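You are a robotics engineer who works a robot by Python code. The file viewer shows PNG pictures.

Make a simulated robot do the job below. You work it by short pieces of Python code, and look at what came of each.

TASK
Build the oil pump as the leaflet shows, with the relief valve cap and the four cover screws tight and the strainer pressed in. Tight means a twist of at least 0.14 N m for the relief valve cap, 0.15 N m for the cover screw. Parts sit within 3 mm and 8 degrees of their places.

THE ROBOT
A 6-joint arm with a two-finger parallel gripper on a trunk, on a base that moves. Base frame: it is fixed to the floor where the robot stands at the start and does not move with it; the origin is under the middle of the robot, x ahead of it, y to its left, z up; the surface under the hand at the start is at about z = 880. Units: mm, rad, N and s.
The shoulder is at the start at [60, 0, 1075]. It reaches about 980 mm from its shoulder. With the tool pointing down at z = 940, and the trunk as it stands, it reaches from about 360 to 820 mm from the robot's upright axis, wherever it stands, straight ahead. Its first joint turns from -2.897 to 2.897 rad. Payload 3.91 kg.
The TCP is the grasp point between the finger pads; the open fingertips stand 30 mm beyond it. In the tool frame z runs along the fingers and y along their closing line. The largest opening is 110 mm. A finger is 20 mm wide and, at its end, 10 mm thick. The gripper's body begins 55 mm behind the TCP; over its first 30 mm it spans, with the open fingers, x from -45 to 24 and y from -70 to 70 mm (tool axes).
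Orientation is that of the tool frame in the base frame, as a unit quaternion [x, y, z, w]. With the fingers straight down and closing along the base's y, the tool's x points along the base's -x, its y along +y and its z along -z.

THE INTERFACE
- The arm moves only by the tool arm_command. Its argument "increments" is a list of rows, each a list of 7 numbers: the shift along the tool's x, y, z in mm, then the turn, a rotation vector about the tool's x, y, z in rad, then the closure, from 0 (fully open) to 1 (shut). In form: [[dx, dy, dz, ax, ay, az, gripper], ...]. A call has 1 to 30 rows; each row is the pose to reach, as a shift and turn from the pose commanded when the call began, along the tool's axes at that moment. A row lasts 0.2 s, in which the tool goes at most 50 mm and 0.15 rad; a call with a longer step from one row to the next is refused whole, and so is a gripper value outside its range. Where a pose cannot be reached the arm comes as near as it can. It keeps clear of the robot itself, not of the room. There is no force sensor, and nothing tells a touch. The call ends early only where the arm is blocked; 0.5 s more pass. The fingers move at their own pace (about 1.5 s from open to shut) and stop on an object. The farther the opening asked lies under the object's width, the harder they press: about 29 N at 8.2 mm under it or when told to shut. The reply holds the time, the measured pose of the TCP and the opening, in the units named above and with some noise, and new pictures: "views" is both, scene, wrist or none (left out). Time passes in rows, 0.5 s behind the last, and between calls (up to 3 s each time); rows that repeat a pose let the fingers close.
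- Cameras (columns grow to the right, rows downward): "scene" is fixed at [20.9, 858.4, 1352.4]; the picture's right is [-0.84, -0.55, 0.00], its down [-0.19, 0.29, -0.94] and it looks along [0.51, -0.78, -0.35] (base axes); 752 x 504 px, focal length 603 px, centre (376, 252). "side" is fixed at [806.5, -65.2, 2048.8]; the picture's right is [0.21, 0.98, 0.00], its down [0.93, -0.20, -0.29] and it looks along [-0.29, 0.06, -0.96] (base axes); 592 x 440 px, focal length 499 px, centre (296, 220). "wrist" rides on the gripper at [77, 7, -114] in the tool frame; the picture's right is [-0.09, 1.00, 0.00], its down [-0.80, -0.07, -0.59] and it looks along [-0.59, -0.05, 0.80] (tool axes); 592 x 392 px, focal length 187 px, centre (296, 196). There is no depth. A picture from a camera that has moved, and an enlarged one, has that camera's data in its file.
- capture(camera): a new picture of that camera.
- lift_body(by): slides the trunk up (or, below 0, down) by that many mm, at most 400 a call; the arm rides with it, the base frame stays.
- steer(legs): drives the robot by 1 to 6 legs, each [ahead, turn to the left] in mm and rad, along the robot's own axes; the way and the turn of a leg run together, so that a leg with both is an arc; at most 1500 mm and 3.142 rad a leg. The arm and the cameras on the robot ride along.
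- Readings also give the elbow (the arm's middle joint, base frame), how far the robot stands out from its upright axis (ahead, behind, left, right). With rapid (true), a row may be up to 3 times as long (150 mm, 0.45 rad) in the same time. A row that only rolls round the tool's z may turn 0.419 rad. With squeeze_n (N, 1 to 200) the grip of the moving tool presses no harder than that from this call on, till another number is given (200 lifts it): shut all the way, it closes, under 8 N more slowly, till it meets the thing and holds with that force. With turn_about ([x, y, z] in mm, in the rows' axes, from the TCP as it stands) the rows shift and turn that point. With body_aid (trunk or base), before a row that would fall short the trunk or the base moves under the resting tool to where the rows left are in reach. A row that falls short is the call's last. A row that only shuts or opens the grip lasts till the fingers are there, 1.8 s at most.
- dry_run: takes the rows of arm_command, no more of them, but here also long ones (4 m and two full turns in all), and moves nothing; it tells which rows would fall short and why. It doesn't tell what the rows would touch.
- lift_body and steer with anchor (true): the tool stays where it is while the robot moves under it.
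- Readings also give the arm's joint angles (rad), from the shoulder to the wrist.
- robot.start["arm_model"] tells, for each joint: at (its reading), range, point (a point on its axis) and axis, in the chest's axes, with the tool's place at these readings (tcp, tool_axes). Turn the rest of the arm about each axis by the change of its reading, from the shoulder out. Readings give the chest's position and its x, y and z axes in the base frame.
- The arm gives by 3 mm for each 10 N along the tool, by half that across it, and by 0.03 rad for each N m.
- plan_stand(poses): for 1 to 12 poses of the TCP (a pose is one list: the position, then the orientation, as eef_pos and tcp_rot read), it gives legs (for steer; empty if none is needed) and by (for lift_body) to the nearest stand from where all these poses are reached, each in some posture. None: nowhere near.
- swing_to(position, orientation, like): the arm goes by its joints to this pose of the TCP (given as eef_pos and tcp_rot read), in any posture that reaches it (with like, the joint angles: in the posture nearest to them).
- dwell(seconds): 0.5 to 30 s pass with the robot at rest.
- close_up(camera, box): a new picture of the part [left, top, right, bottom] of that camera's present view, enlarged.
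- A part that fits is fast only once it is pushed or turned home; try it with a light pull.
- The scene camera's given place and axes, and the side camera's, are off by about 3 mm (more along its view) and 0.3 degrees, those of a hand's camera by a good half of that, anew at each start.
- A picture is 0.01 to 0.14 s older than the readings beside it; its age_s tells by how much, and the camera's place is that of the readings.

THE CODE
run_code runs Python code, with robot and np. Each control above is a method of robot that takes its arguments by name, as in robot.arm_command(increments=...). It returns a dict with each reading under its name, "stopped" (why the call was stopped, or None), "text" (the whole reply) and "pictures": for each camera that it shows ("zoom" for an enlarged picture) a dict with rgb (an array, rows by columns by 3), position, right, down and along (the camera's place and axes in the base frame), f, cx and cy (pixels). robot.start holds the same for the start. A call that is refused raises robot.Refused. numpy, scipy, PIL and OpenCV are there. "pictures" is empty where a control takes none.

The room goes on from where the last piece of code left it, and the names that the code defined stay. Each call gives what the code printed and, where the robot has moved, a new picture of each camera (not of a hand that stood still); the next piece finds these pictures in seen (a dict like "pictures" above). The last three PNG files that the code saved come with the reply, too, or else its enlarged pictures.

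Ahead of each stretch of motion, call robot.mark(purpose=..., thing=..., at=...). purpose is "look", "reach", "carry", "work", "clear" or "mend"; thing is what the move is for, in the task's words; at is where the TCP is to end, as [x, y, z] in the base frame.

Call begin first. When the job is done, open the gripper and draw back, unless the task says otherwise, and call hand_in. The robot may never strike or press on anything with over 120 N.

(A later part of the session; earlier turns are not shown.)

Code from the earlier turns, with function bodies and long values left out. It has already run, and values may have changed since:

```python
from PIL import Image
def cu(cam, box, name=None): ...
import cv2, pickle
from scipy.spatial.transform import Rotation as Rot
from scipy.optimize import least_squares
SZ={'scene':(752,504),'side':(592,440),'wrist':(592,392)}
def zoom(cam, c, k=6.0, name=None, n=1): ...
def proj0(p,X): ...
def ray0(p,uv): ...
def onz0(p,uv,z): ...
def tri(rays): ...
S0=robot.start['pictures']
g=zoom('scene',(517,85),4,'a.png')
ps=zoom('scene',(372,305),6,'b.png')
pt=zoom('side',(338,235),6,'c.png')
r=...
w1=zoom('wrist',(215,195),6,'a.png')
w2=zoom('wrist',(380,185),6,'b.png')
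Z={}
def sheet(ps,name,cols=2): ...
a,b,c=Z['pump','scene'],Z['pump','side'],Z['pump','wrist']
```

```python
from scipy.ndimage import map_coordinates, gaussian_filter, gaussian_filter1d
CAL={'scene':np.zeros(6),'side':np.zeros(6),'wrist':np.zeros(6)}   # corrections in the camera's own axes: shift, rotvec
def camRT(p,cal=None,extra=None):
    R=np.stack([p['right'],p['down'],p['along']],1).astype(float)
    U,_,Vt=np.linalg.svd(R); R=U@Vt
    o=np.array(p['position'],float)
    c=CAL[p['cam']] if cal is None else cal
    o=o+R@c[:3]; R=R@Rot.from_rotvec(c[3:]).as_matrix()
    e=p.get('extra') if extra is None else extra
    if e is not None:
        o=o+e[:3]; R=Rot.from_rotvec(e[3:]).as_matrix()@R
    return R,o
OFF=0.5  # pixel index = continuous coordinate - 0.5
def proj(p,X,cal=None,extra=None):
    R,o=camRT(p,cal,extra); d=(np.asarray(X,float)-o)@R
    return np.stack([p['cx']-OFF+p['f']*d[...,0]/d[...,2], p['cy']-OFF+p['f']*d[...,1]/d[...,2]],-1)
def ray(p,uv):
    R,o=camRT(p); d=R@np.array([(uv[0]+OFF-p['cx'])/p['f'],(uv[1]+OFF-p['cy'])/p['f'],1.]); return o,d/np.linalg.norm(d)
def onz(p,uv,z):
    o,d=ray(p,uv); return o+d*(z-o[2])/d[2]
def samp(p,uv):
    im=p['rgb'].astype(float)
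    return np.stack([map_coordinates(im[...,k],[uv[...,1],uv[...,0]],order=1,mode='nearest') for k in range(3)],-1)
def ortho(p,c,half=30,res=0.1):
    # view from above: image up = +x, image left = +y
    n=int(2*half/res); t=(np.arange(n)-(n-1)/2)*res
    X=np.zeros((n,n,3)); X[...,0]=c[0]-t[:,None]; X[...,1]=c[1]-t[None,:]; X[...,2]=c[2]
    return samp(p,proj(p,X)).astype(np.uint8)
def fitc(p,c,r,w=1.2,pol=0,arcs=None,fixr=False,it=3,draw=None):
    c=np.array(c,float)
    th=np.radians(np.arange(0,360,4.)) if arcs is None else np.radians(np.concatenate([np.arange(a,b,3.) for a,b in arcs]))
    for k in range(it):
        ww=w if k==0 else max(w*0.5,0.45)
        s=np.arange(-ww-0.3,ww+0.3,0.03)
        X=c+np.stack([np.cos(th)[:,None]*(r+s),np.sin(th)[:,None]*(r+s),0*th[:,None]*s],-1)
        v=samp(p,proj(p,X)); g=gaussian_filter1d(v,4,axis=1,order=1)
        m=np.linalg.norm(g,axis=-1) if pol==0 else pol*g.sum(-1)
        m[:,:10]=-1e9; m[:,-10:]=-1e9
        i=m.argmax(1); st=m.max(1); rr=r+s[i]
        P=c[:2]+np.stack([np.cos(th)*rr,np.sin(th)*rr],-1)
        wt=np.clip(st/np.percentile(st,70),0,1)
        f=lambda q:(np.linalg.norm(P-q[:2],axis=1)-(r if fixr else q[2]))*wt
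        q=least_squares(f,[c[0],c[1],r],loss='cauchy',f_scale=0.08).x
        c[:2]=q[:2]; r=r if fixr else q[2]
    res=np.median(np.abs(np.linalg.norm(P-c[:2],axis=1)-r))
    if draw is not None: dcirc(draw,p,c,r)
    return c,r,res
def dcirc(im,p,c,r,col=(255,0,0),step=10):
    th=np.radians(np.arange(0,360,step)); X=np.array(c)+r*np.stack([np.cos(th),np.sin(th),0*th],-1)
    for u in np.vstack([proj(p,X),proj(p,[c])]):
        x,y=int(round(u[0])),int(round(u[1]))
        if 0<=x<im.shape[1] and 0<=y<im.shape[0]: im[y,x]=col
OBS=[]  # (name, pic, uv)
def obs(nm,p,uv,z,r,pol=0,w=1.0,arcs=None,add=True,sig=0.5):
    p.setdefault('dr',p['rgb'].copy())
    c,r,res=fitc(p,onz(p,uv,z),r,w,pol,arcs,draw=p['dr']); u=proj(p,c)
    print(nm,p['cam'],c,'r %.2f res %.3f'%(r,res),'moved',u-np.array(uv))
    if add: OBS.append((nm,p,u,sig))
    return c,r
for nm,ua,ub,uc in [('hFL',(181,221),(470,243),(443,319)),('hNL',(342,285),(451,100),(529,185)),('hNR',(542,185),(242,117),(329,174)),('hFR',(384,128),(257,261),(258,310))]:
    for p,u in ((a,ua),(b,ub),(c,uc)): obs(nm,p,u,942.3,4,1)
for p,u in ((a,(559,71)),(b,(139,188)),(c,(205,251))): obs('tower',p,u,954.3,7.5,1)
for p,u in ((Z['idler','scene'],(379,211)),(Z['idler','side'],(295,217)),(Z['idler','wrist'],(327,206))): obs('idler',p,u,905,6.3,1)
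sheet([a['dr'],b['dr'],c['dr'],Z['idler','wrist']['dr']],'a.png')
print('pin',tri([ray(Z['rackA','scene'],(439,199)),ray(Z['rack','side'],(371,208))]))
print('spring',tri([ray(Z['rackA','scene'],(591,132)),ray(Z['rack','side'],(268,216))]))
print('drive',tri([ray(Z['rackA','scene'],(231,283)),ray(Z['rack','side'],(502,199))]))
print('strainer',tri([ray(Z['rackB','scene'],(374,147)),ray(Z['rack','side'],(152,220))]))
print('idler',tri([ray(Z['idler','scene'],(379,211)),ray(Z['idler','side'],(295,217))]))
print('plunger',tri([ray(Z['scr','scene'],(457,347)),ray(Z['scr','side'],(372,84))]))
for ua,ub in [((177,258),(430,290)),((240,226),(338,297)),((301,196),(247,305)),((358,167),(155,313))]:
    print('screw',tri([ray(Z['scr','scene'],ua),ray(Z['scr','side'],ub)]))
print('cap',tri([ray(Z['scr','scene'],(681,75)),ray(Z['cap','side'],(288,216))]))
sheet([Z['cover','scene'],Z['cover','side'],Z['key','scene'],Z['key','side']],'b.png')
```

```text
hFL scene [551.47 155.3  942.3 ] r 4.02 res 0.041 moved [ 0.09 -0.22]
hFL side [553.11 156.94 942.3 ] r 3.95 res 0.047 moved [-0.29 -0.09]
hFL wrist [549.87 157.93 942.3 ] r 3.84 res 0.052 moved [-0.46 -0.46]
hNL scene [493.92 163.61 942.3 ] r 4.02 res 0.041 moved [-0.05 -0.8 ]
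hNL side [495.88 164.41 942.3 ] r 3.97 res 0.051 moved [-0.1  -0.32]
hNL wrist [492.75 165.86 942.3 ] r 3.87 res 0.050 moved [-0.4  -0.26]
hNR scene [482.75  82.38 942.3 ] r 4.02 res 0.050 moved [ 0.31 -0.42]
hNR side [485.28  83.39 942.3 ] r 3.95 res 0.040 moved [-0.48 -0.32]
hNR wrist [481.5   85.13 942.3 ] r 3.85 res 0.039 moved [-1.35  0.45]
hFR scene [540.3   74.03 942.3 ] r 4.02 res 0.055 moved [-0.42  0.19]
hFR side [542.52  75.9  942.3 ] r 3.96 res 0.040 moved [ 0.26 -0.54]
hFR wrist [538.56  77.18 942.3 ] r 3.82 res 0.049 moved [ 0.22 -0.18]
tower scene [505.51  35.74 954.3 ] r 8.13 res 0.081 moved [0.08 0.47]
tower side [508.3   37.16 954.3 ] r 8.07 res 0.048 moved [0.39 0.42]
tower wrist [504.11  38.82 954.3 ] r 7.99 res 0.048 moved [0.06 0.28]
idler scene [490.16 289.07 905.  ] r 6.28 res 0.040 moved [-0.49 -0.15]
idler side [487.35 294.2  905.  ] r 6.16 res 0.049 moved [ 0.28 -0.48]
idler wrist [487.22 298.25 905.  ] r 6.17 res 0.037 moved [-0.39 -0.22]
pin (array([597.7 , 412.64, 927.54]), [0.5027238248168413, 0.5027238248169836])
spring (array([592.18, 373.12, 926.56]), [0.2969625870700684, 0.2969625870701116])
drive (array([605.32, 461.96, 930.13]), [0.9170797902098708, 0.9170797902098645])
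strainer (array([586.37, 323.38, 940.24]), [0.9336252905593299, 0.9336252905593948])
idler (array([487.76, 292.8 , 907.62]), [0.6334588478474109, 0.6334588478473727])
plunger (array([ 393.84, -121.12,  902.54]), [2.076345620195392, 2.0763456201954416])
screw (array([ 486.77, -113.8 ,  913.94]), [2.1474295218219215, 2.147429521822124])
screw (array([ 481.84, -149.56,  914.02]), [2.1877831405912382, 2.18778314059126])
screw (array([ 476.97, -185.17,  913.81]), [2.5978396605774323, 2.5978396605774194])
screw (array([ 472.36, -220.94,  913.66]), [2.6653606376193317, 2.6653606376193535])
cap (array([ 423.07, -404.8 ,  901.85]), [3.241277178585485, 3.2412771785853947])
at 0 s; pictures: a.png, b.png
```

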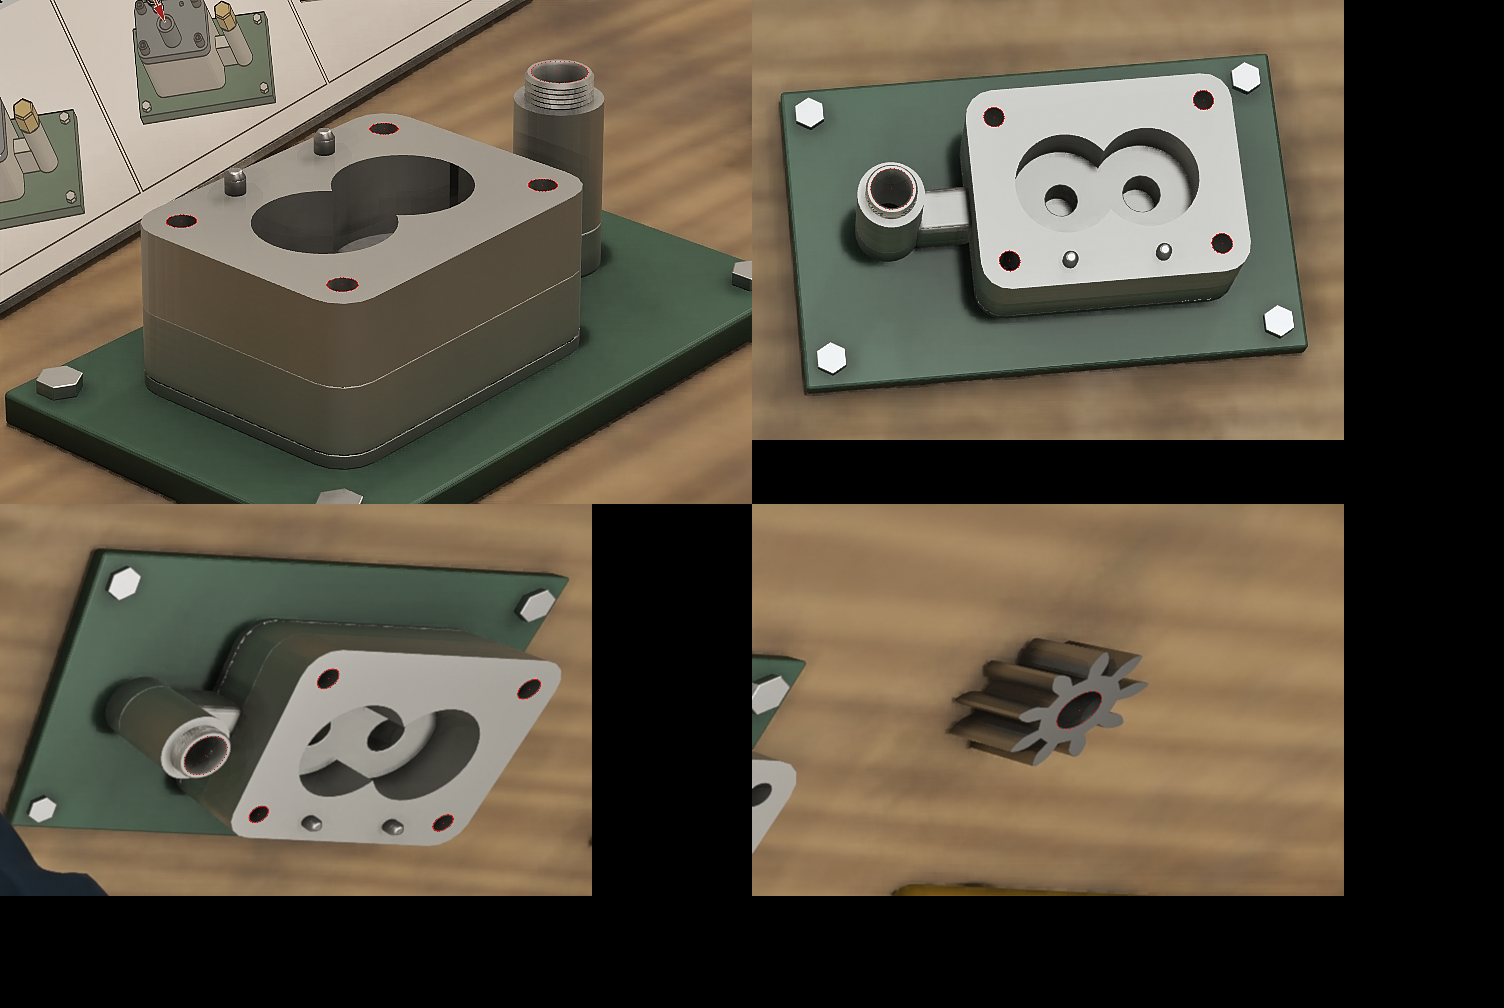

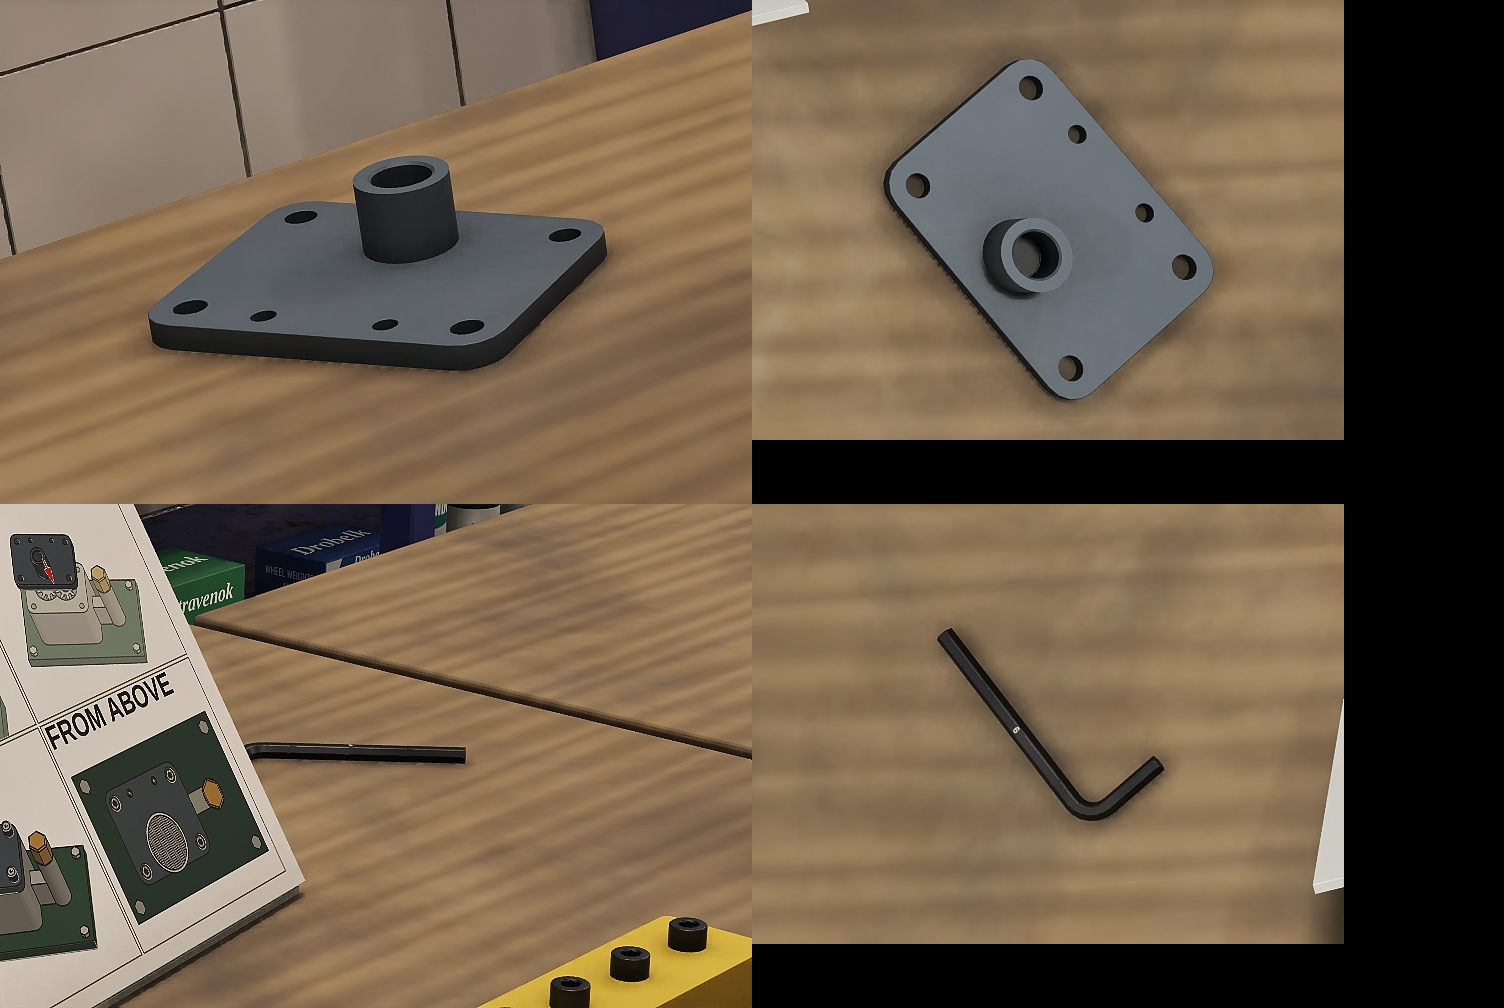

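```python
A,B=Z['cover','scene'],Z['cover','side']
for nm,ua,ub,r in [('cv1',(467,327),(279,88),4.7),('cv2',(190,306),(432,267),4.7),('cv3',(301,216),(318,368),4.7),('cv4',(565,235),(166,185),4.7),('cd1',(385,324),(325,134),3.5),('cd2',(263,316),(392,213),3.5)]:
    X,e=tri([ray(A,ua),ray(B,ub)]); print(X,e)
    obs(nm,A,ua,X[2],r,1,w=0.8); obs(nm,B,ub,X[2],r,1,w=0.8)
X,e=tri([ray(A,(401,174)),ray(B,(285,254))]); print('boss',X,e)
obs('boss',A,(401,174),X[2],9,1,w=1.5); obs('boss',B,(285,254),X[2],9,1,w=1.5)
A,B,C=Z['scr','scene'],Z['scr','side'],Z['scr','wrist']
def pobs(nm,p,uv,sig=1.0): OBS.append((nm,p,np.array(uv,float),sig))
pobs('plunger',A,(456.5,346.5));pobs('plunger',B,(372,83.5));pobs('plunger',C,(435,40.5))
for k,(ua,ub,uc) in enumerate([((177,258),(430,290),(446,336)),((240,226),(338,297),(347,332)),((301,196),(247,305),(248,328)),((358,167),(155,313),(148,323))]):
    pobs('s%d'%k,A,ua);pobs('s%d'%k,B,ub);pobs('s%d'%k,C,uc)
pobs('cap',A,(681,75),1.5);pobs('cap',Z['cap','side'],(288,216));pobs('cap',Z['cap','wrist'],(287,204))
pobs('pin',Z['rackA','scene'],(439,199));pobs('pin',Z['rack','side'],(371,208));pobs('pin',Z['rack','wrist'],(449,233),1.5)
obs('strainer',Z['rackB','scene'],(374,147),940,22.7,1,w=1.5,add=False);obs('strainer',Z['rack','side'],(152,220),940,22.7,1,w=1.5,add=False)
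pobs('bNL',a,(339,496),2);pobs('bNL',b,(493.5,77));pobs('bNL',c,(537,101))
pobs('bFL',a,(59,377));pobs('bFL',b,(526,320.5))
pobs('bNR',b,(57.5,112));pobs('bNR',c,(124.5,79.5))
pobs('key6',Z['key','scene'],(351,241),1.5);pobs('key6',Z['key','side'],(264,226));pobs('key6',dict(w1),(457,288),1.5)
# fingers
def toolpose(r): return np.array(r['eef_pos'],float),Rot.from_quat(r['tcp_rot']).as_matrix()
P0,R0=toolpose(robot.start); print(P0,robot.start['tcp_rot'])
for w,sg in((w1,-1),(w2,1)):
    print([proj(w,P0+R0@np.array([x,sg*55.1,30])) for x in(10,-10)])
g=zoom('scene',(514,115),6,n=2)
for sg in(1,-1): print([proj(g,P0+R0@np.array([x,sg*y,30])) for x in(10,-10) for y in (55.1,65.1)])
Image.fromarray(g['rgb']).resize((1504,1008),Image.BICUBIC).save('a.png')
sheet([Z['cover','scene']['dr'],Z['cover','side']['dr'],Z['rackB','scene']['dr'],Z['rack','side']['dr']],'b.png')
sheet([cv2.resize(np.clip(w['rgb']*2.2,0,255).astype(np.uint8)[:200,x:x+296],None,fx=3,fy=3,interpolation=cv2.INTER_CUBIC) for w,x in((w1,200),(w2,100))],'c.png')
```

```text
[818.68 320.97 894.12] [1.5821815374757637, 1.5821815374757404]
cv1 scene [817.18 320.25 894.12] r 4.43 res 0.060 moved [-0.38 -0.24]
cv1 side [819.49 322.13 894.12] r 4.52 res 0.031 moved [-0.48 -0.47]
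[892.22 355.8  894.92] [1.6335262460051372, 1.6335262460051496]
cv2 scene [889.89 355.48 894.92] r 4.43 res 0.060 moved [-0.2   0.78]
cv2 side [893.14 357.15 894.92] r 4.53 res 0.031 moved [-0.22 -0.23]
[916.89 303.46 895.01] [1.7676435366500212, 1.7676435366497658]
cv3 scene [914.44 303.23 895.01] r 4.43 res 0.059 moved [-0.56  0.84]
cv3 side [918.01 305.04 895.01] r 4.53 res 0.033 moved [ 0.29 -0.08]
[843.16 268.77 894.32] [1.7631818410889097, 1.7631818410888873]
cv4 scene [841.56 268.01 894.32] r 4.42 res 0.061 moved [-0.62 -0.24]
cv4 side [844.38 269.96 894.32] r 4.53 res 0.034 moved [-0.47  0.26]
[838.4  332.5  894.45] [1.5262962541536231, 1.526296254153654]
cd1 scene [836.6  332.04 894.45] r 3.34 res 0.062 moved [-0.31  0.36]
cd1 side [839.3  333.69 894.45] r 3.45 res 0.032 moved [-0.24 -0.15]
[870.85 347.81 894.38] [1.558259805336225, 1.5582598053365477]
cd2 scene [869.22 347.11 894.38] r 3.36 res 0.062 moved [-0.16 -0.26]
cd2 side [871.63 349.25 894.38] r 3.44 res 0.032 moved [ 0.13 -0.61]
boss [874.78 297.12 916.73] [1.7856867642075378, 1.785686764207568]
boss scene [872.85 296.54 916.73] r 9.01 res 0.106 moved [-0.59  0.01]
boss side [875.75 297.79 916.73] r 8.52 res 0.108 moved [-2.26  0.01]
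strainer scene [586.25 322.32 940.  ] r 22.26 res 0.278 moved [-0.39 -0.78]
strainer side [585.97 324.73 940.  ] r 22.26 res 0.109 moved [ 0.7  -2.81]
[ 417.7 -199.8 1199.1] [0.0, 1.0, 0.0, 0.0]
[array([391.84,   5.13]), array([430.39, 123.31])]
[array([187.91,   0.16]), array([171.61, 127.16])]
[array([328.08, 397.57]), array([314.92, 402.64]), array([263.4 , 391.02]), array([249.88, 396.  ])]
[array([461.14, 346.24]), array([472.22, 341.97]), array([400.14, 340.65]), array([411.54, 336.46])]
at 0 s; pictures: a.png, b.png, c.png
```

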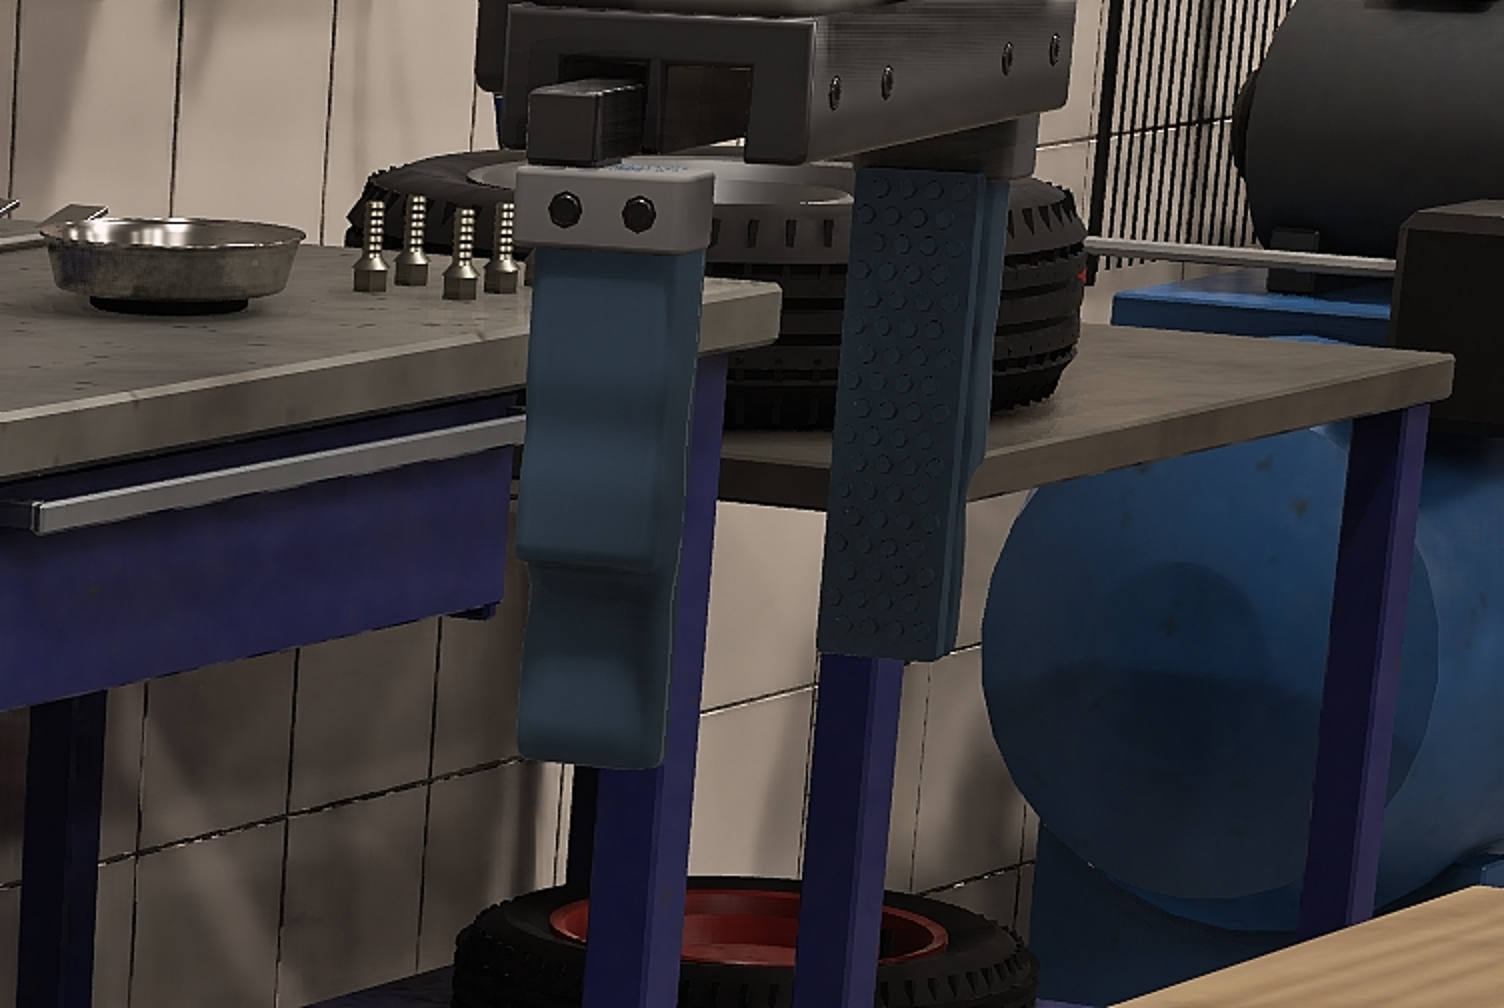

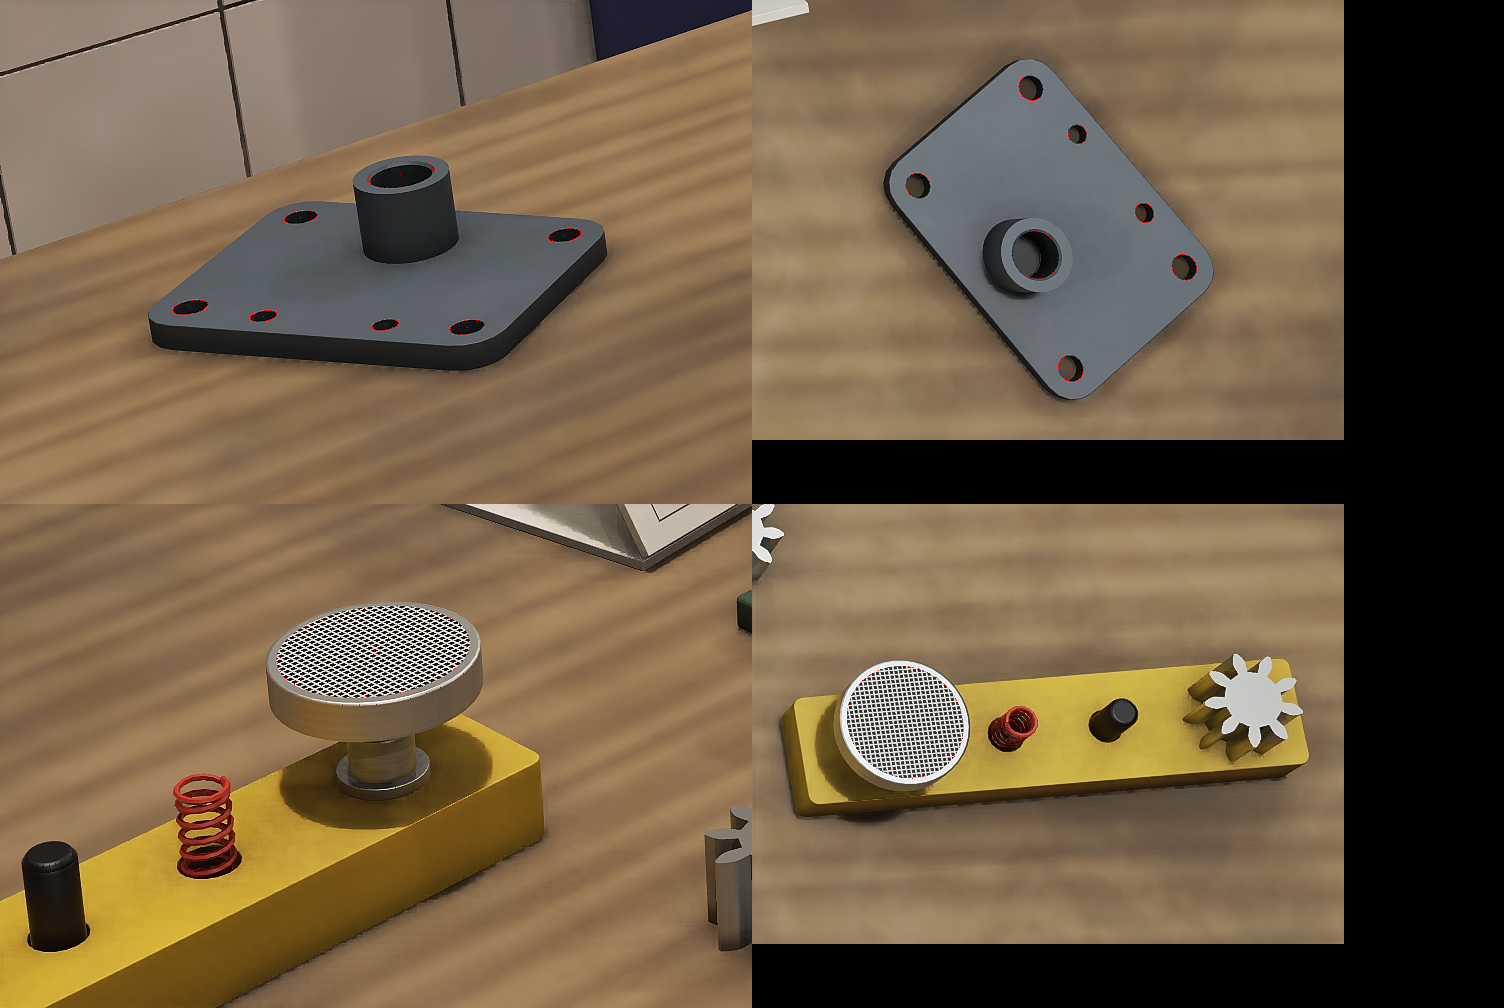

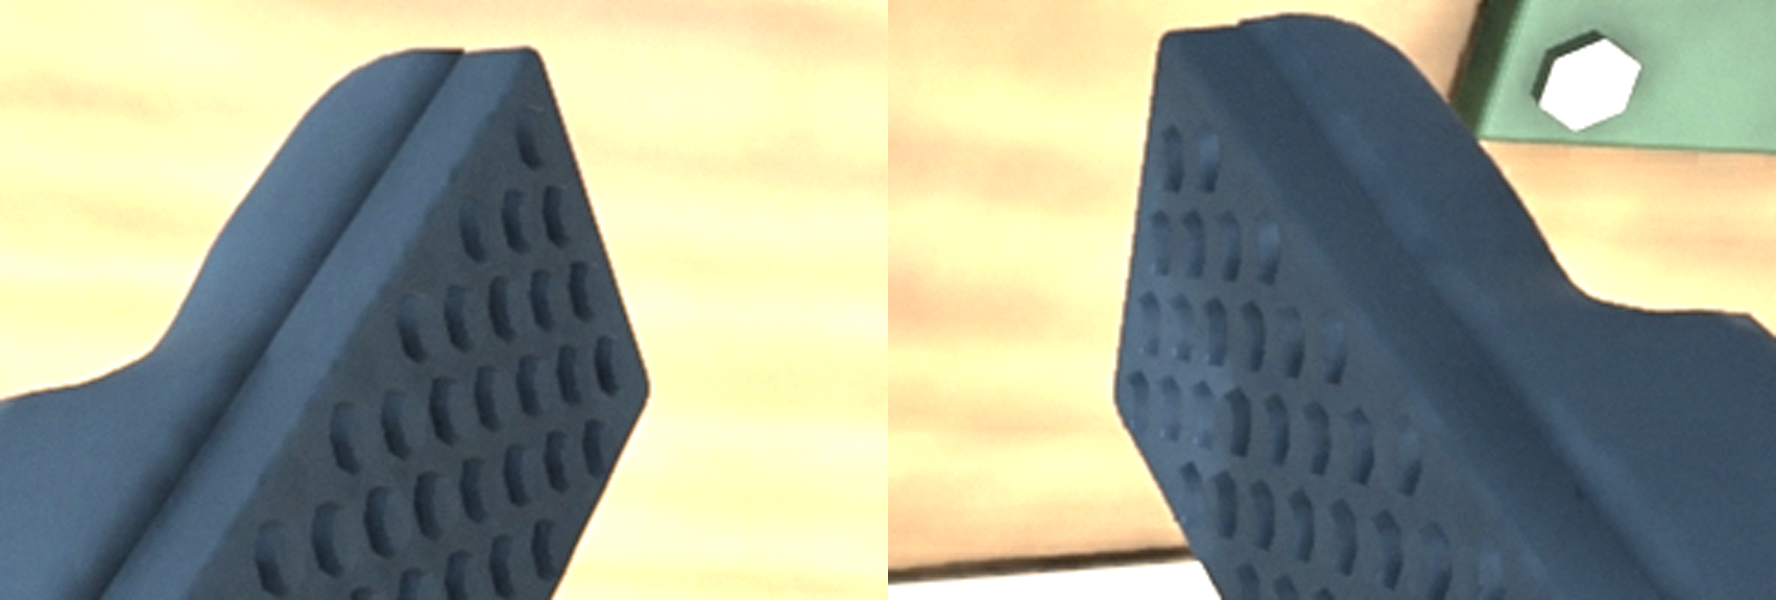

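```python
# wrist mount (nominal) from the start picture
Wn=S0['wrist']; 
VIEWS={}  # key -> (P,R) reading for wrist views
def vkey(p): return tuple(np.round(p['position'],1))
TOBS=[]   # tool-fixed observations: (pic, P,R, sx, sy, gap, uv, sig)
for w,sx,sy,uv in [(w1,1,-1,(379.3,15.2)),(w1,-1,-1,(417,130.7)),(w2,1,1,(191,10.3)),(w2,-1,1,(174.7,135)),(g,-1,-1,(408.7,326.8)),(g,1,-1,(468.3,330.3))]:
    TOBS.append((w,P0,R0,sx,sy,110.1,np.array(uv),1.2))
PLANES=[['hFL','hNL','hNR','hFR'],['cv1','cv2','cv3','cv4','cd1','cd2'],['s0','s1','s2','s3'],['bNL','bFL','bNR']]
PT={}; EXTRA={}
def bundle(verbose=True):
    names=sorted({o[0] for o in OBS if sum(q[0]==o[0] for q in OBS)>=2})
    keys=sorted({vkey(o[1]) for o in OBS if o[1]['cam']=='wrist'})
    x0=[CAL['scene'],CAL['side'],CAL['wrist'],[1.0,9.9,29.8]]+[np.zeros(6) for k in keys]
    for n in names: x0.append(tri([ray(o[1],o[2]) for o in OBS if o[0]==n])[0])
    x0=np.concatenate(x0); nk=len(keys)
    def un(x):
        return ({'scene':x[:6],'side':x[6:12],'wrist':x[12:18]},x[18:21],{k:x[21+6*i:27+6*i] for i,k in enumerate(keys)},{n:x[21+6*nk+3*i:24+6*nk+3*i] for i,n in enumerate(names)})
    def f(x,det=False):
        cal,fg,ex,pt=un(x); r=[]; D=[]
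        for n,p,uv,s in OBS:
            if n not in pt: continue
            e=(proj(p,pt[n],cal[p['cam']],ex[vkey(p)] if p['cam']=='wrist' else np.zeros(6))-uv); r+=list(e/s); D.append((n,p['cam'],e))
        for p,P,R,sx,sy,gap,uv,s in TOBS:
            e=proj(p,P+R@np.array([sx*fg[1],sy*(gap/2+fg[0]),fg[2]]),cal[p['cam']],np.zeros(6))-uv; r+=list(e/s); D.append(('finger',p['cam'],e))
        for k,(sp,sr) in (('scene',(3,.0052)),('side',(3,.0052)),('wrist',(1.7,.003))):
            r+=list(cal[k][:3]/np.array([sp,sp,sp*1.5]))+list(cal[k][3:]/sr)
        r+=list((fg-[0.8,9.9,29.8])/[1,.4,.3])
        for k in keys: r+=list(ex[k][:3]/0.3)+list(ex[k][3:]/0.001)
        for pl in PLANES:
            zs=np.array([pt[n][2] for n in pl if n in pt]); r+=list((zs-zs.mean())/0.05)
        return D if det else np.array(r)
    s=least_squares(f,x0,loss='soft_l1',f_scale=2.0,x_scale='jac')
    cal,fg,ex,pt=un(s.x); CAL.update({k:v.copy() for k,v in cal.items()}); PT.update(pt); EXTRA.update(ex)
    C=np.linalg.inv(s.jac.T@s.jac); sd=un(np.sqrt(np.diag(C)))
    if verbose:
        for k in cal: print(k,cal[k][:3],np.degrees(cal[k][3:]))
        print('finger',fg,'cost',s.cost)
        for k in keys: print('view',k,ex[k][:3],ex[k][3:]*1000)
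        for n in names: print(n,pt[n],'+-',sd[3][n])
        print([(n,c_,np.round(e,1).tolist()) for n,c_,e in f(s.x,True) if np.abs(e).max()>1.5])
bundle()
```

```text
scene [-0.11  0.84 -2.04] [-0.21 -0.09 -0.09]
side [ 2.06 -1.05  3.09] [0.13 0.02 0.36]
wrist [ 0.77 -1.4   0.83] [-0.05  0.01 -0.08]
finger [ 0.86  9.78 29.75] cost 12.735880500510312
view (np.float64(340.4), np.float64(-193.2), np.float64(1314.0)) [0.12 0.   0.03] [-0.12 -0.4   0.07]
bFL [575.49 182.44 895.24] +- [0.94 1.32 1.11]
bNL [474.68 196.17 895.25] +- [0.85 1.33 1.11]
bNR [450.51  20.76 895.24] +- [0.68 0.86 1.11]
boss [873.99 299.53 911.53] +- [1.65 1.75 1.23]
cap [ 419.61 -399.6   899.74] +- [0.57 0.95 1.15]
cd1 [837.47 335.34 889.5 ] +- [1.59 1.83 1.28]
cd2 [869.93 350.65 889.5 ] +- [1.68 1.89 1.28]
cv1 [817.54 323.81 889.5 ] +- [1.53 1.79 1.28]
cv2 [891.56 358.57 889.51] +- [1.75 1.93 1.28]
cv3 [916.15 306.27 889.5 ] +- [1.78 1.8  1.28]
cv4 [842.13 271.47 889.5 ] +- [1.56 1.66 1.28]
hFL [550.14 159.94 939.33] +- [0.82 1.2  0.95]
hFR [538.98  78.96 939.33] +- [0.73 0.98 0.94]
hNL [492.84 167.81 939.33] +- [0.76 1.2  0.95]
hNR [481.69  86.83 939.33] +- [0.66 0.98 0.94]
idler [485.94 296.67 905.06] +- [0.92 1.58 1.1 ]
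key6 [ 693.6  -387.16  887.21] +- [1.06 1.03 1.28]
pin [596.6  415.93 924.16] +- [1.18 1.95 1.16]
plunger [ 391.14 -116.28  900.77] +- [0.53 0.59 1.02]
s0 [ 483.72 -109.66  911.22] +- [0.58 0.63 0.96]
s1 [ 478.82 -145.31  911.23] +- [0.56 0.59 0.96]
s2 [ 473.99 -180.75  911.23] +- [0.54 0.58 0.96]
s3 [ 469.22 -216.3   911.23] +- [0.53 0.59 0.96]
tower [504.46  40.46 951.23] +- [0.64 0.86 0.89]
[('bNL', 'scene', [0.1, 4.5])]
at 0 s; pictures: none, as the robot has not moved
```

```python
for p in Z.values():
    p['dr']=p['rgb'].copy()
    if p['cam']=='wrist': p['extra']=EXTRA[vkey(p)]
def bodyframe():
    H=np.array([PT[k] for k in('hFL','hFR','hNL','hNR')]); C=H.mean(0)
    v=(H[0]-H[1]+H[2]-H[3]); u=(H[0]-H[2]+H[1]-H[3])
    ang=(np.arctan2(-v[0],v[1])*82**2+np.arctan2(u[1],u[0])*58**2)/(82**2+58**2)
    return C,ang
BC,BA=bodyframe(); print(BC,np.degrees(BA))
def Rz(a): return Rot.from_rotvec([0,0,a]).as_matrix()
def toB(X): return Rz(-BA)@(np.array(X)-BC)
def fromB(x): return BC+Rz(BA)@np.array(x,float)
print('tower',toB(PT['tower']))
d=np.degrees(BA)
for p in (a,b,c):
    for sy,arc in ((1,[(d-30,d+210)]),(-1,[(d+150,d+390)])):
        cc,r,res=fitc(p,fromB([0,sy*16,0]),20,1.5,1,arc,draw=p['dr']); print(p['cam'],sy,toB(cc),r,res)
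for zf in (-23,-24,-25):
  for uv,r in (((309,200),6.3),((389,193),7.3)):
    cc,r,res=fitc(b,onz(b,uv,BC[2]+zf),r,1,1,[(90,270)]); print(zf,toB(cc),r,res)
print('dowels',toB(tri([ray(a,(235,171)),ray(b,(412,249)),ray(c,(396,324))])[0]),toB(tri([ray(a,(324,130)),ray(b,(319,256.5)),ray(c,(315,320))])[0]))
# cover frame
H=np.array([PT[k] for k in('cv1','cv2','cv3','cv4')]); CC=H.mean(0); 
v=(H[0]-H[1]+H[3]-H[2]); u=H[0]-H[3]+H[1]-H[2]; CA=np.arctan2(u[1],u[0]); print('cover',CC,np.degrees(CA),np.degrees(np.arctan2(-v[0],v[1])))
for k in('cv1','cv2','cv3','cv4','cd1','cd2','boss'): print(k,Rz(-CA)@(PT[k]-CC))
sheet([ortho(Z['idler','side'],PT['idler'],25),ortho(Z['idler','scene'],PT['idler'],25),ortho(Z['rack','side'],[604,465.5,927],25),ortho(Z['rackA','scene'],[604,465.5,927],25),ortho(Z['cap','wrist'],PT['cap'],25),ortho(b,PT['tower'],25)],'a.png',3)
def elev(p,c,half=30,res=0.1):
    # view on the upright plane through c facing the camera; rows = z
    R,o=camRT(p); d=np.array(c)-o; d[2]=0; d/=np.linalg.norm(d); rt=np.array([d[1],-d[0],0])
    n=int(2*half/res); t=(np.arange(n)-(n-1)/2)*res
    X=np.array(c,float)+t[None,:,None]*rt-t[:,None,None]*np.array([0,0,1.])
    im=samp(p,proj(p,X)).astype(np.uint8)
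    return ticks(im,res)
def ticks(im,res=0.1,step=5):
    im=im.copy(); n=im.shape[0]; m=im.shape[1]
    for i in range(-20,21):
        for j in range(-20,21):
            y=int(round((n-1)/2+i*step/res)); x=int(round((m-1)/2+j*step/res))
            if 0<=x<m-1 and 0<=y<n-1: im[y:y+2,x:x+2]=(0,255,255) if i and j else (255,0,255)
    return im
sheet([elev(Z['rackA','scene'],[596.6,415.9,910],25),elev(Z['rackA','scene'],[590.8,376.5,910],25),elev(Z['rackB','scene'],[584.5,327,920],25),elev(Z['scr','scene'],[391.1,-116.3,890],25),elev(Z['cap','scene'],[419.6,-399.6,890],25),elev(a,[504.46,40.46,940],25)],'b.png',3)
sheet([elev(Z['scr','scene'],PT['s0'],25),elev(Z['cover','scene'],PT['boss']-[0,0,10],25),elev(Z['idler','scene'],PT['idler']-[0,0,10],25)],'c.png',3)
```

```text
[515.91 123.39 939.33] -7.835281342523075
tower [ -0.04 -83.72  11.9 ]
scene 1 [-0.   15.89  0.  ] 19.672987116750555 0.03126593288059887
scene -1 [ -0.02 -15.86   0.  ] 19.664736248874785 0.05536149789724476
side 1 [-0.   15.89  0.  ] 19.612845085798412 0.05907957270518516
side -1 [  0.06 -15.87   0.  ] 19.68701200907303 0.061554691568694864
wrist 1 [-0.02 15.88  0.  ] 19.61138515145337 0.05416287045627399
wrist -1 [  0.03 -15.8    0.  ] 19.603066311442433 0.06138085224071688
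-23 [  0.35 -16.06 -23.  ] 6.478786783457659 0.04388696732718955
-23 [  0.46  15.67 -23.  ] 7.552819252555443 0.050579681420769074
-24 [  0.07 -15.95 -24.  ] 6.487540911405055 0.042011055683848664
-24 [  0.19  15.81 -24.  ] 7.561035946952631 0.0494816002694729
-25 [ -0.2  -15.83 -25.  ] 6.4915122184489205 0.04460015760744307
-25 [ -0.09  15.96 -25.  ] 7.566494987056304 0.045924431363495
dowels [30.72 17.57  5.56] [ 30.64 -18.18   5.79]
cover [866.84 315.03 889.5 ] 115.17784081557403 115.16533675601188
cv1 [28.92 40.89 -0.  ]
cv2 [ 28.89 -40.89   0.  ]
cv3 [-28.91 -40.89  -0.  ]
cv4 [-28.9   40.89  -0.  ]
cd1 [30.87 17.95  0.  ]
cd2 [ 30.93 -17.95   0.  ]
boss [-17.07   0.13  22.03]
at 0 s; pictures: a.png, b.png, c.png
```

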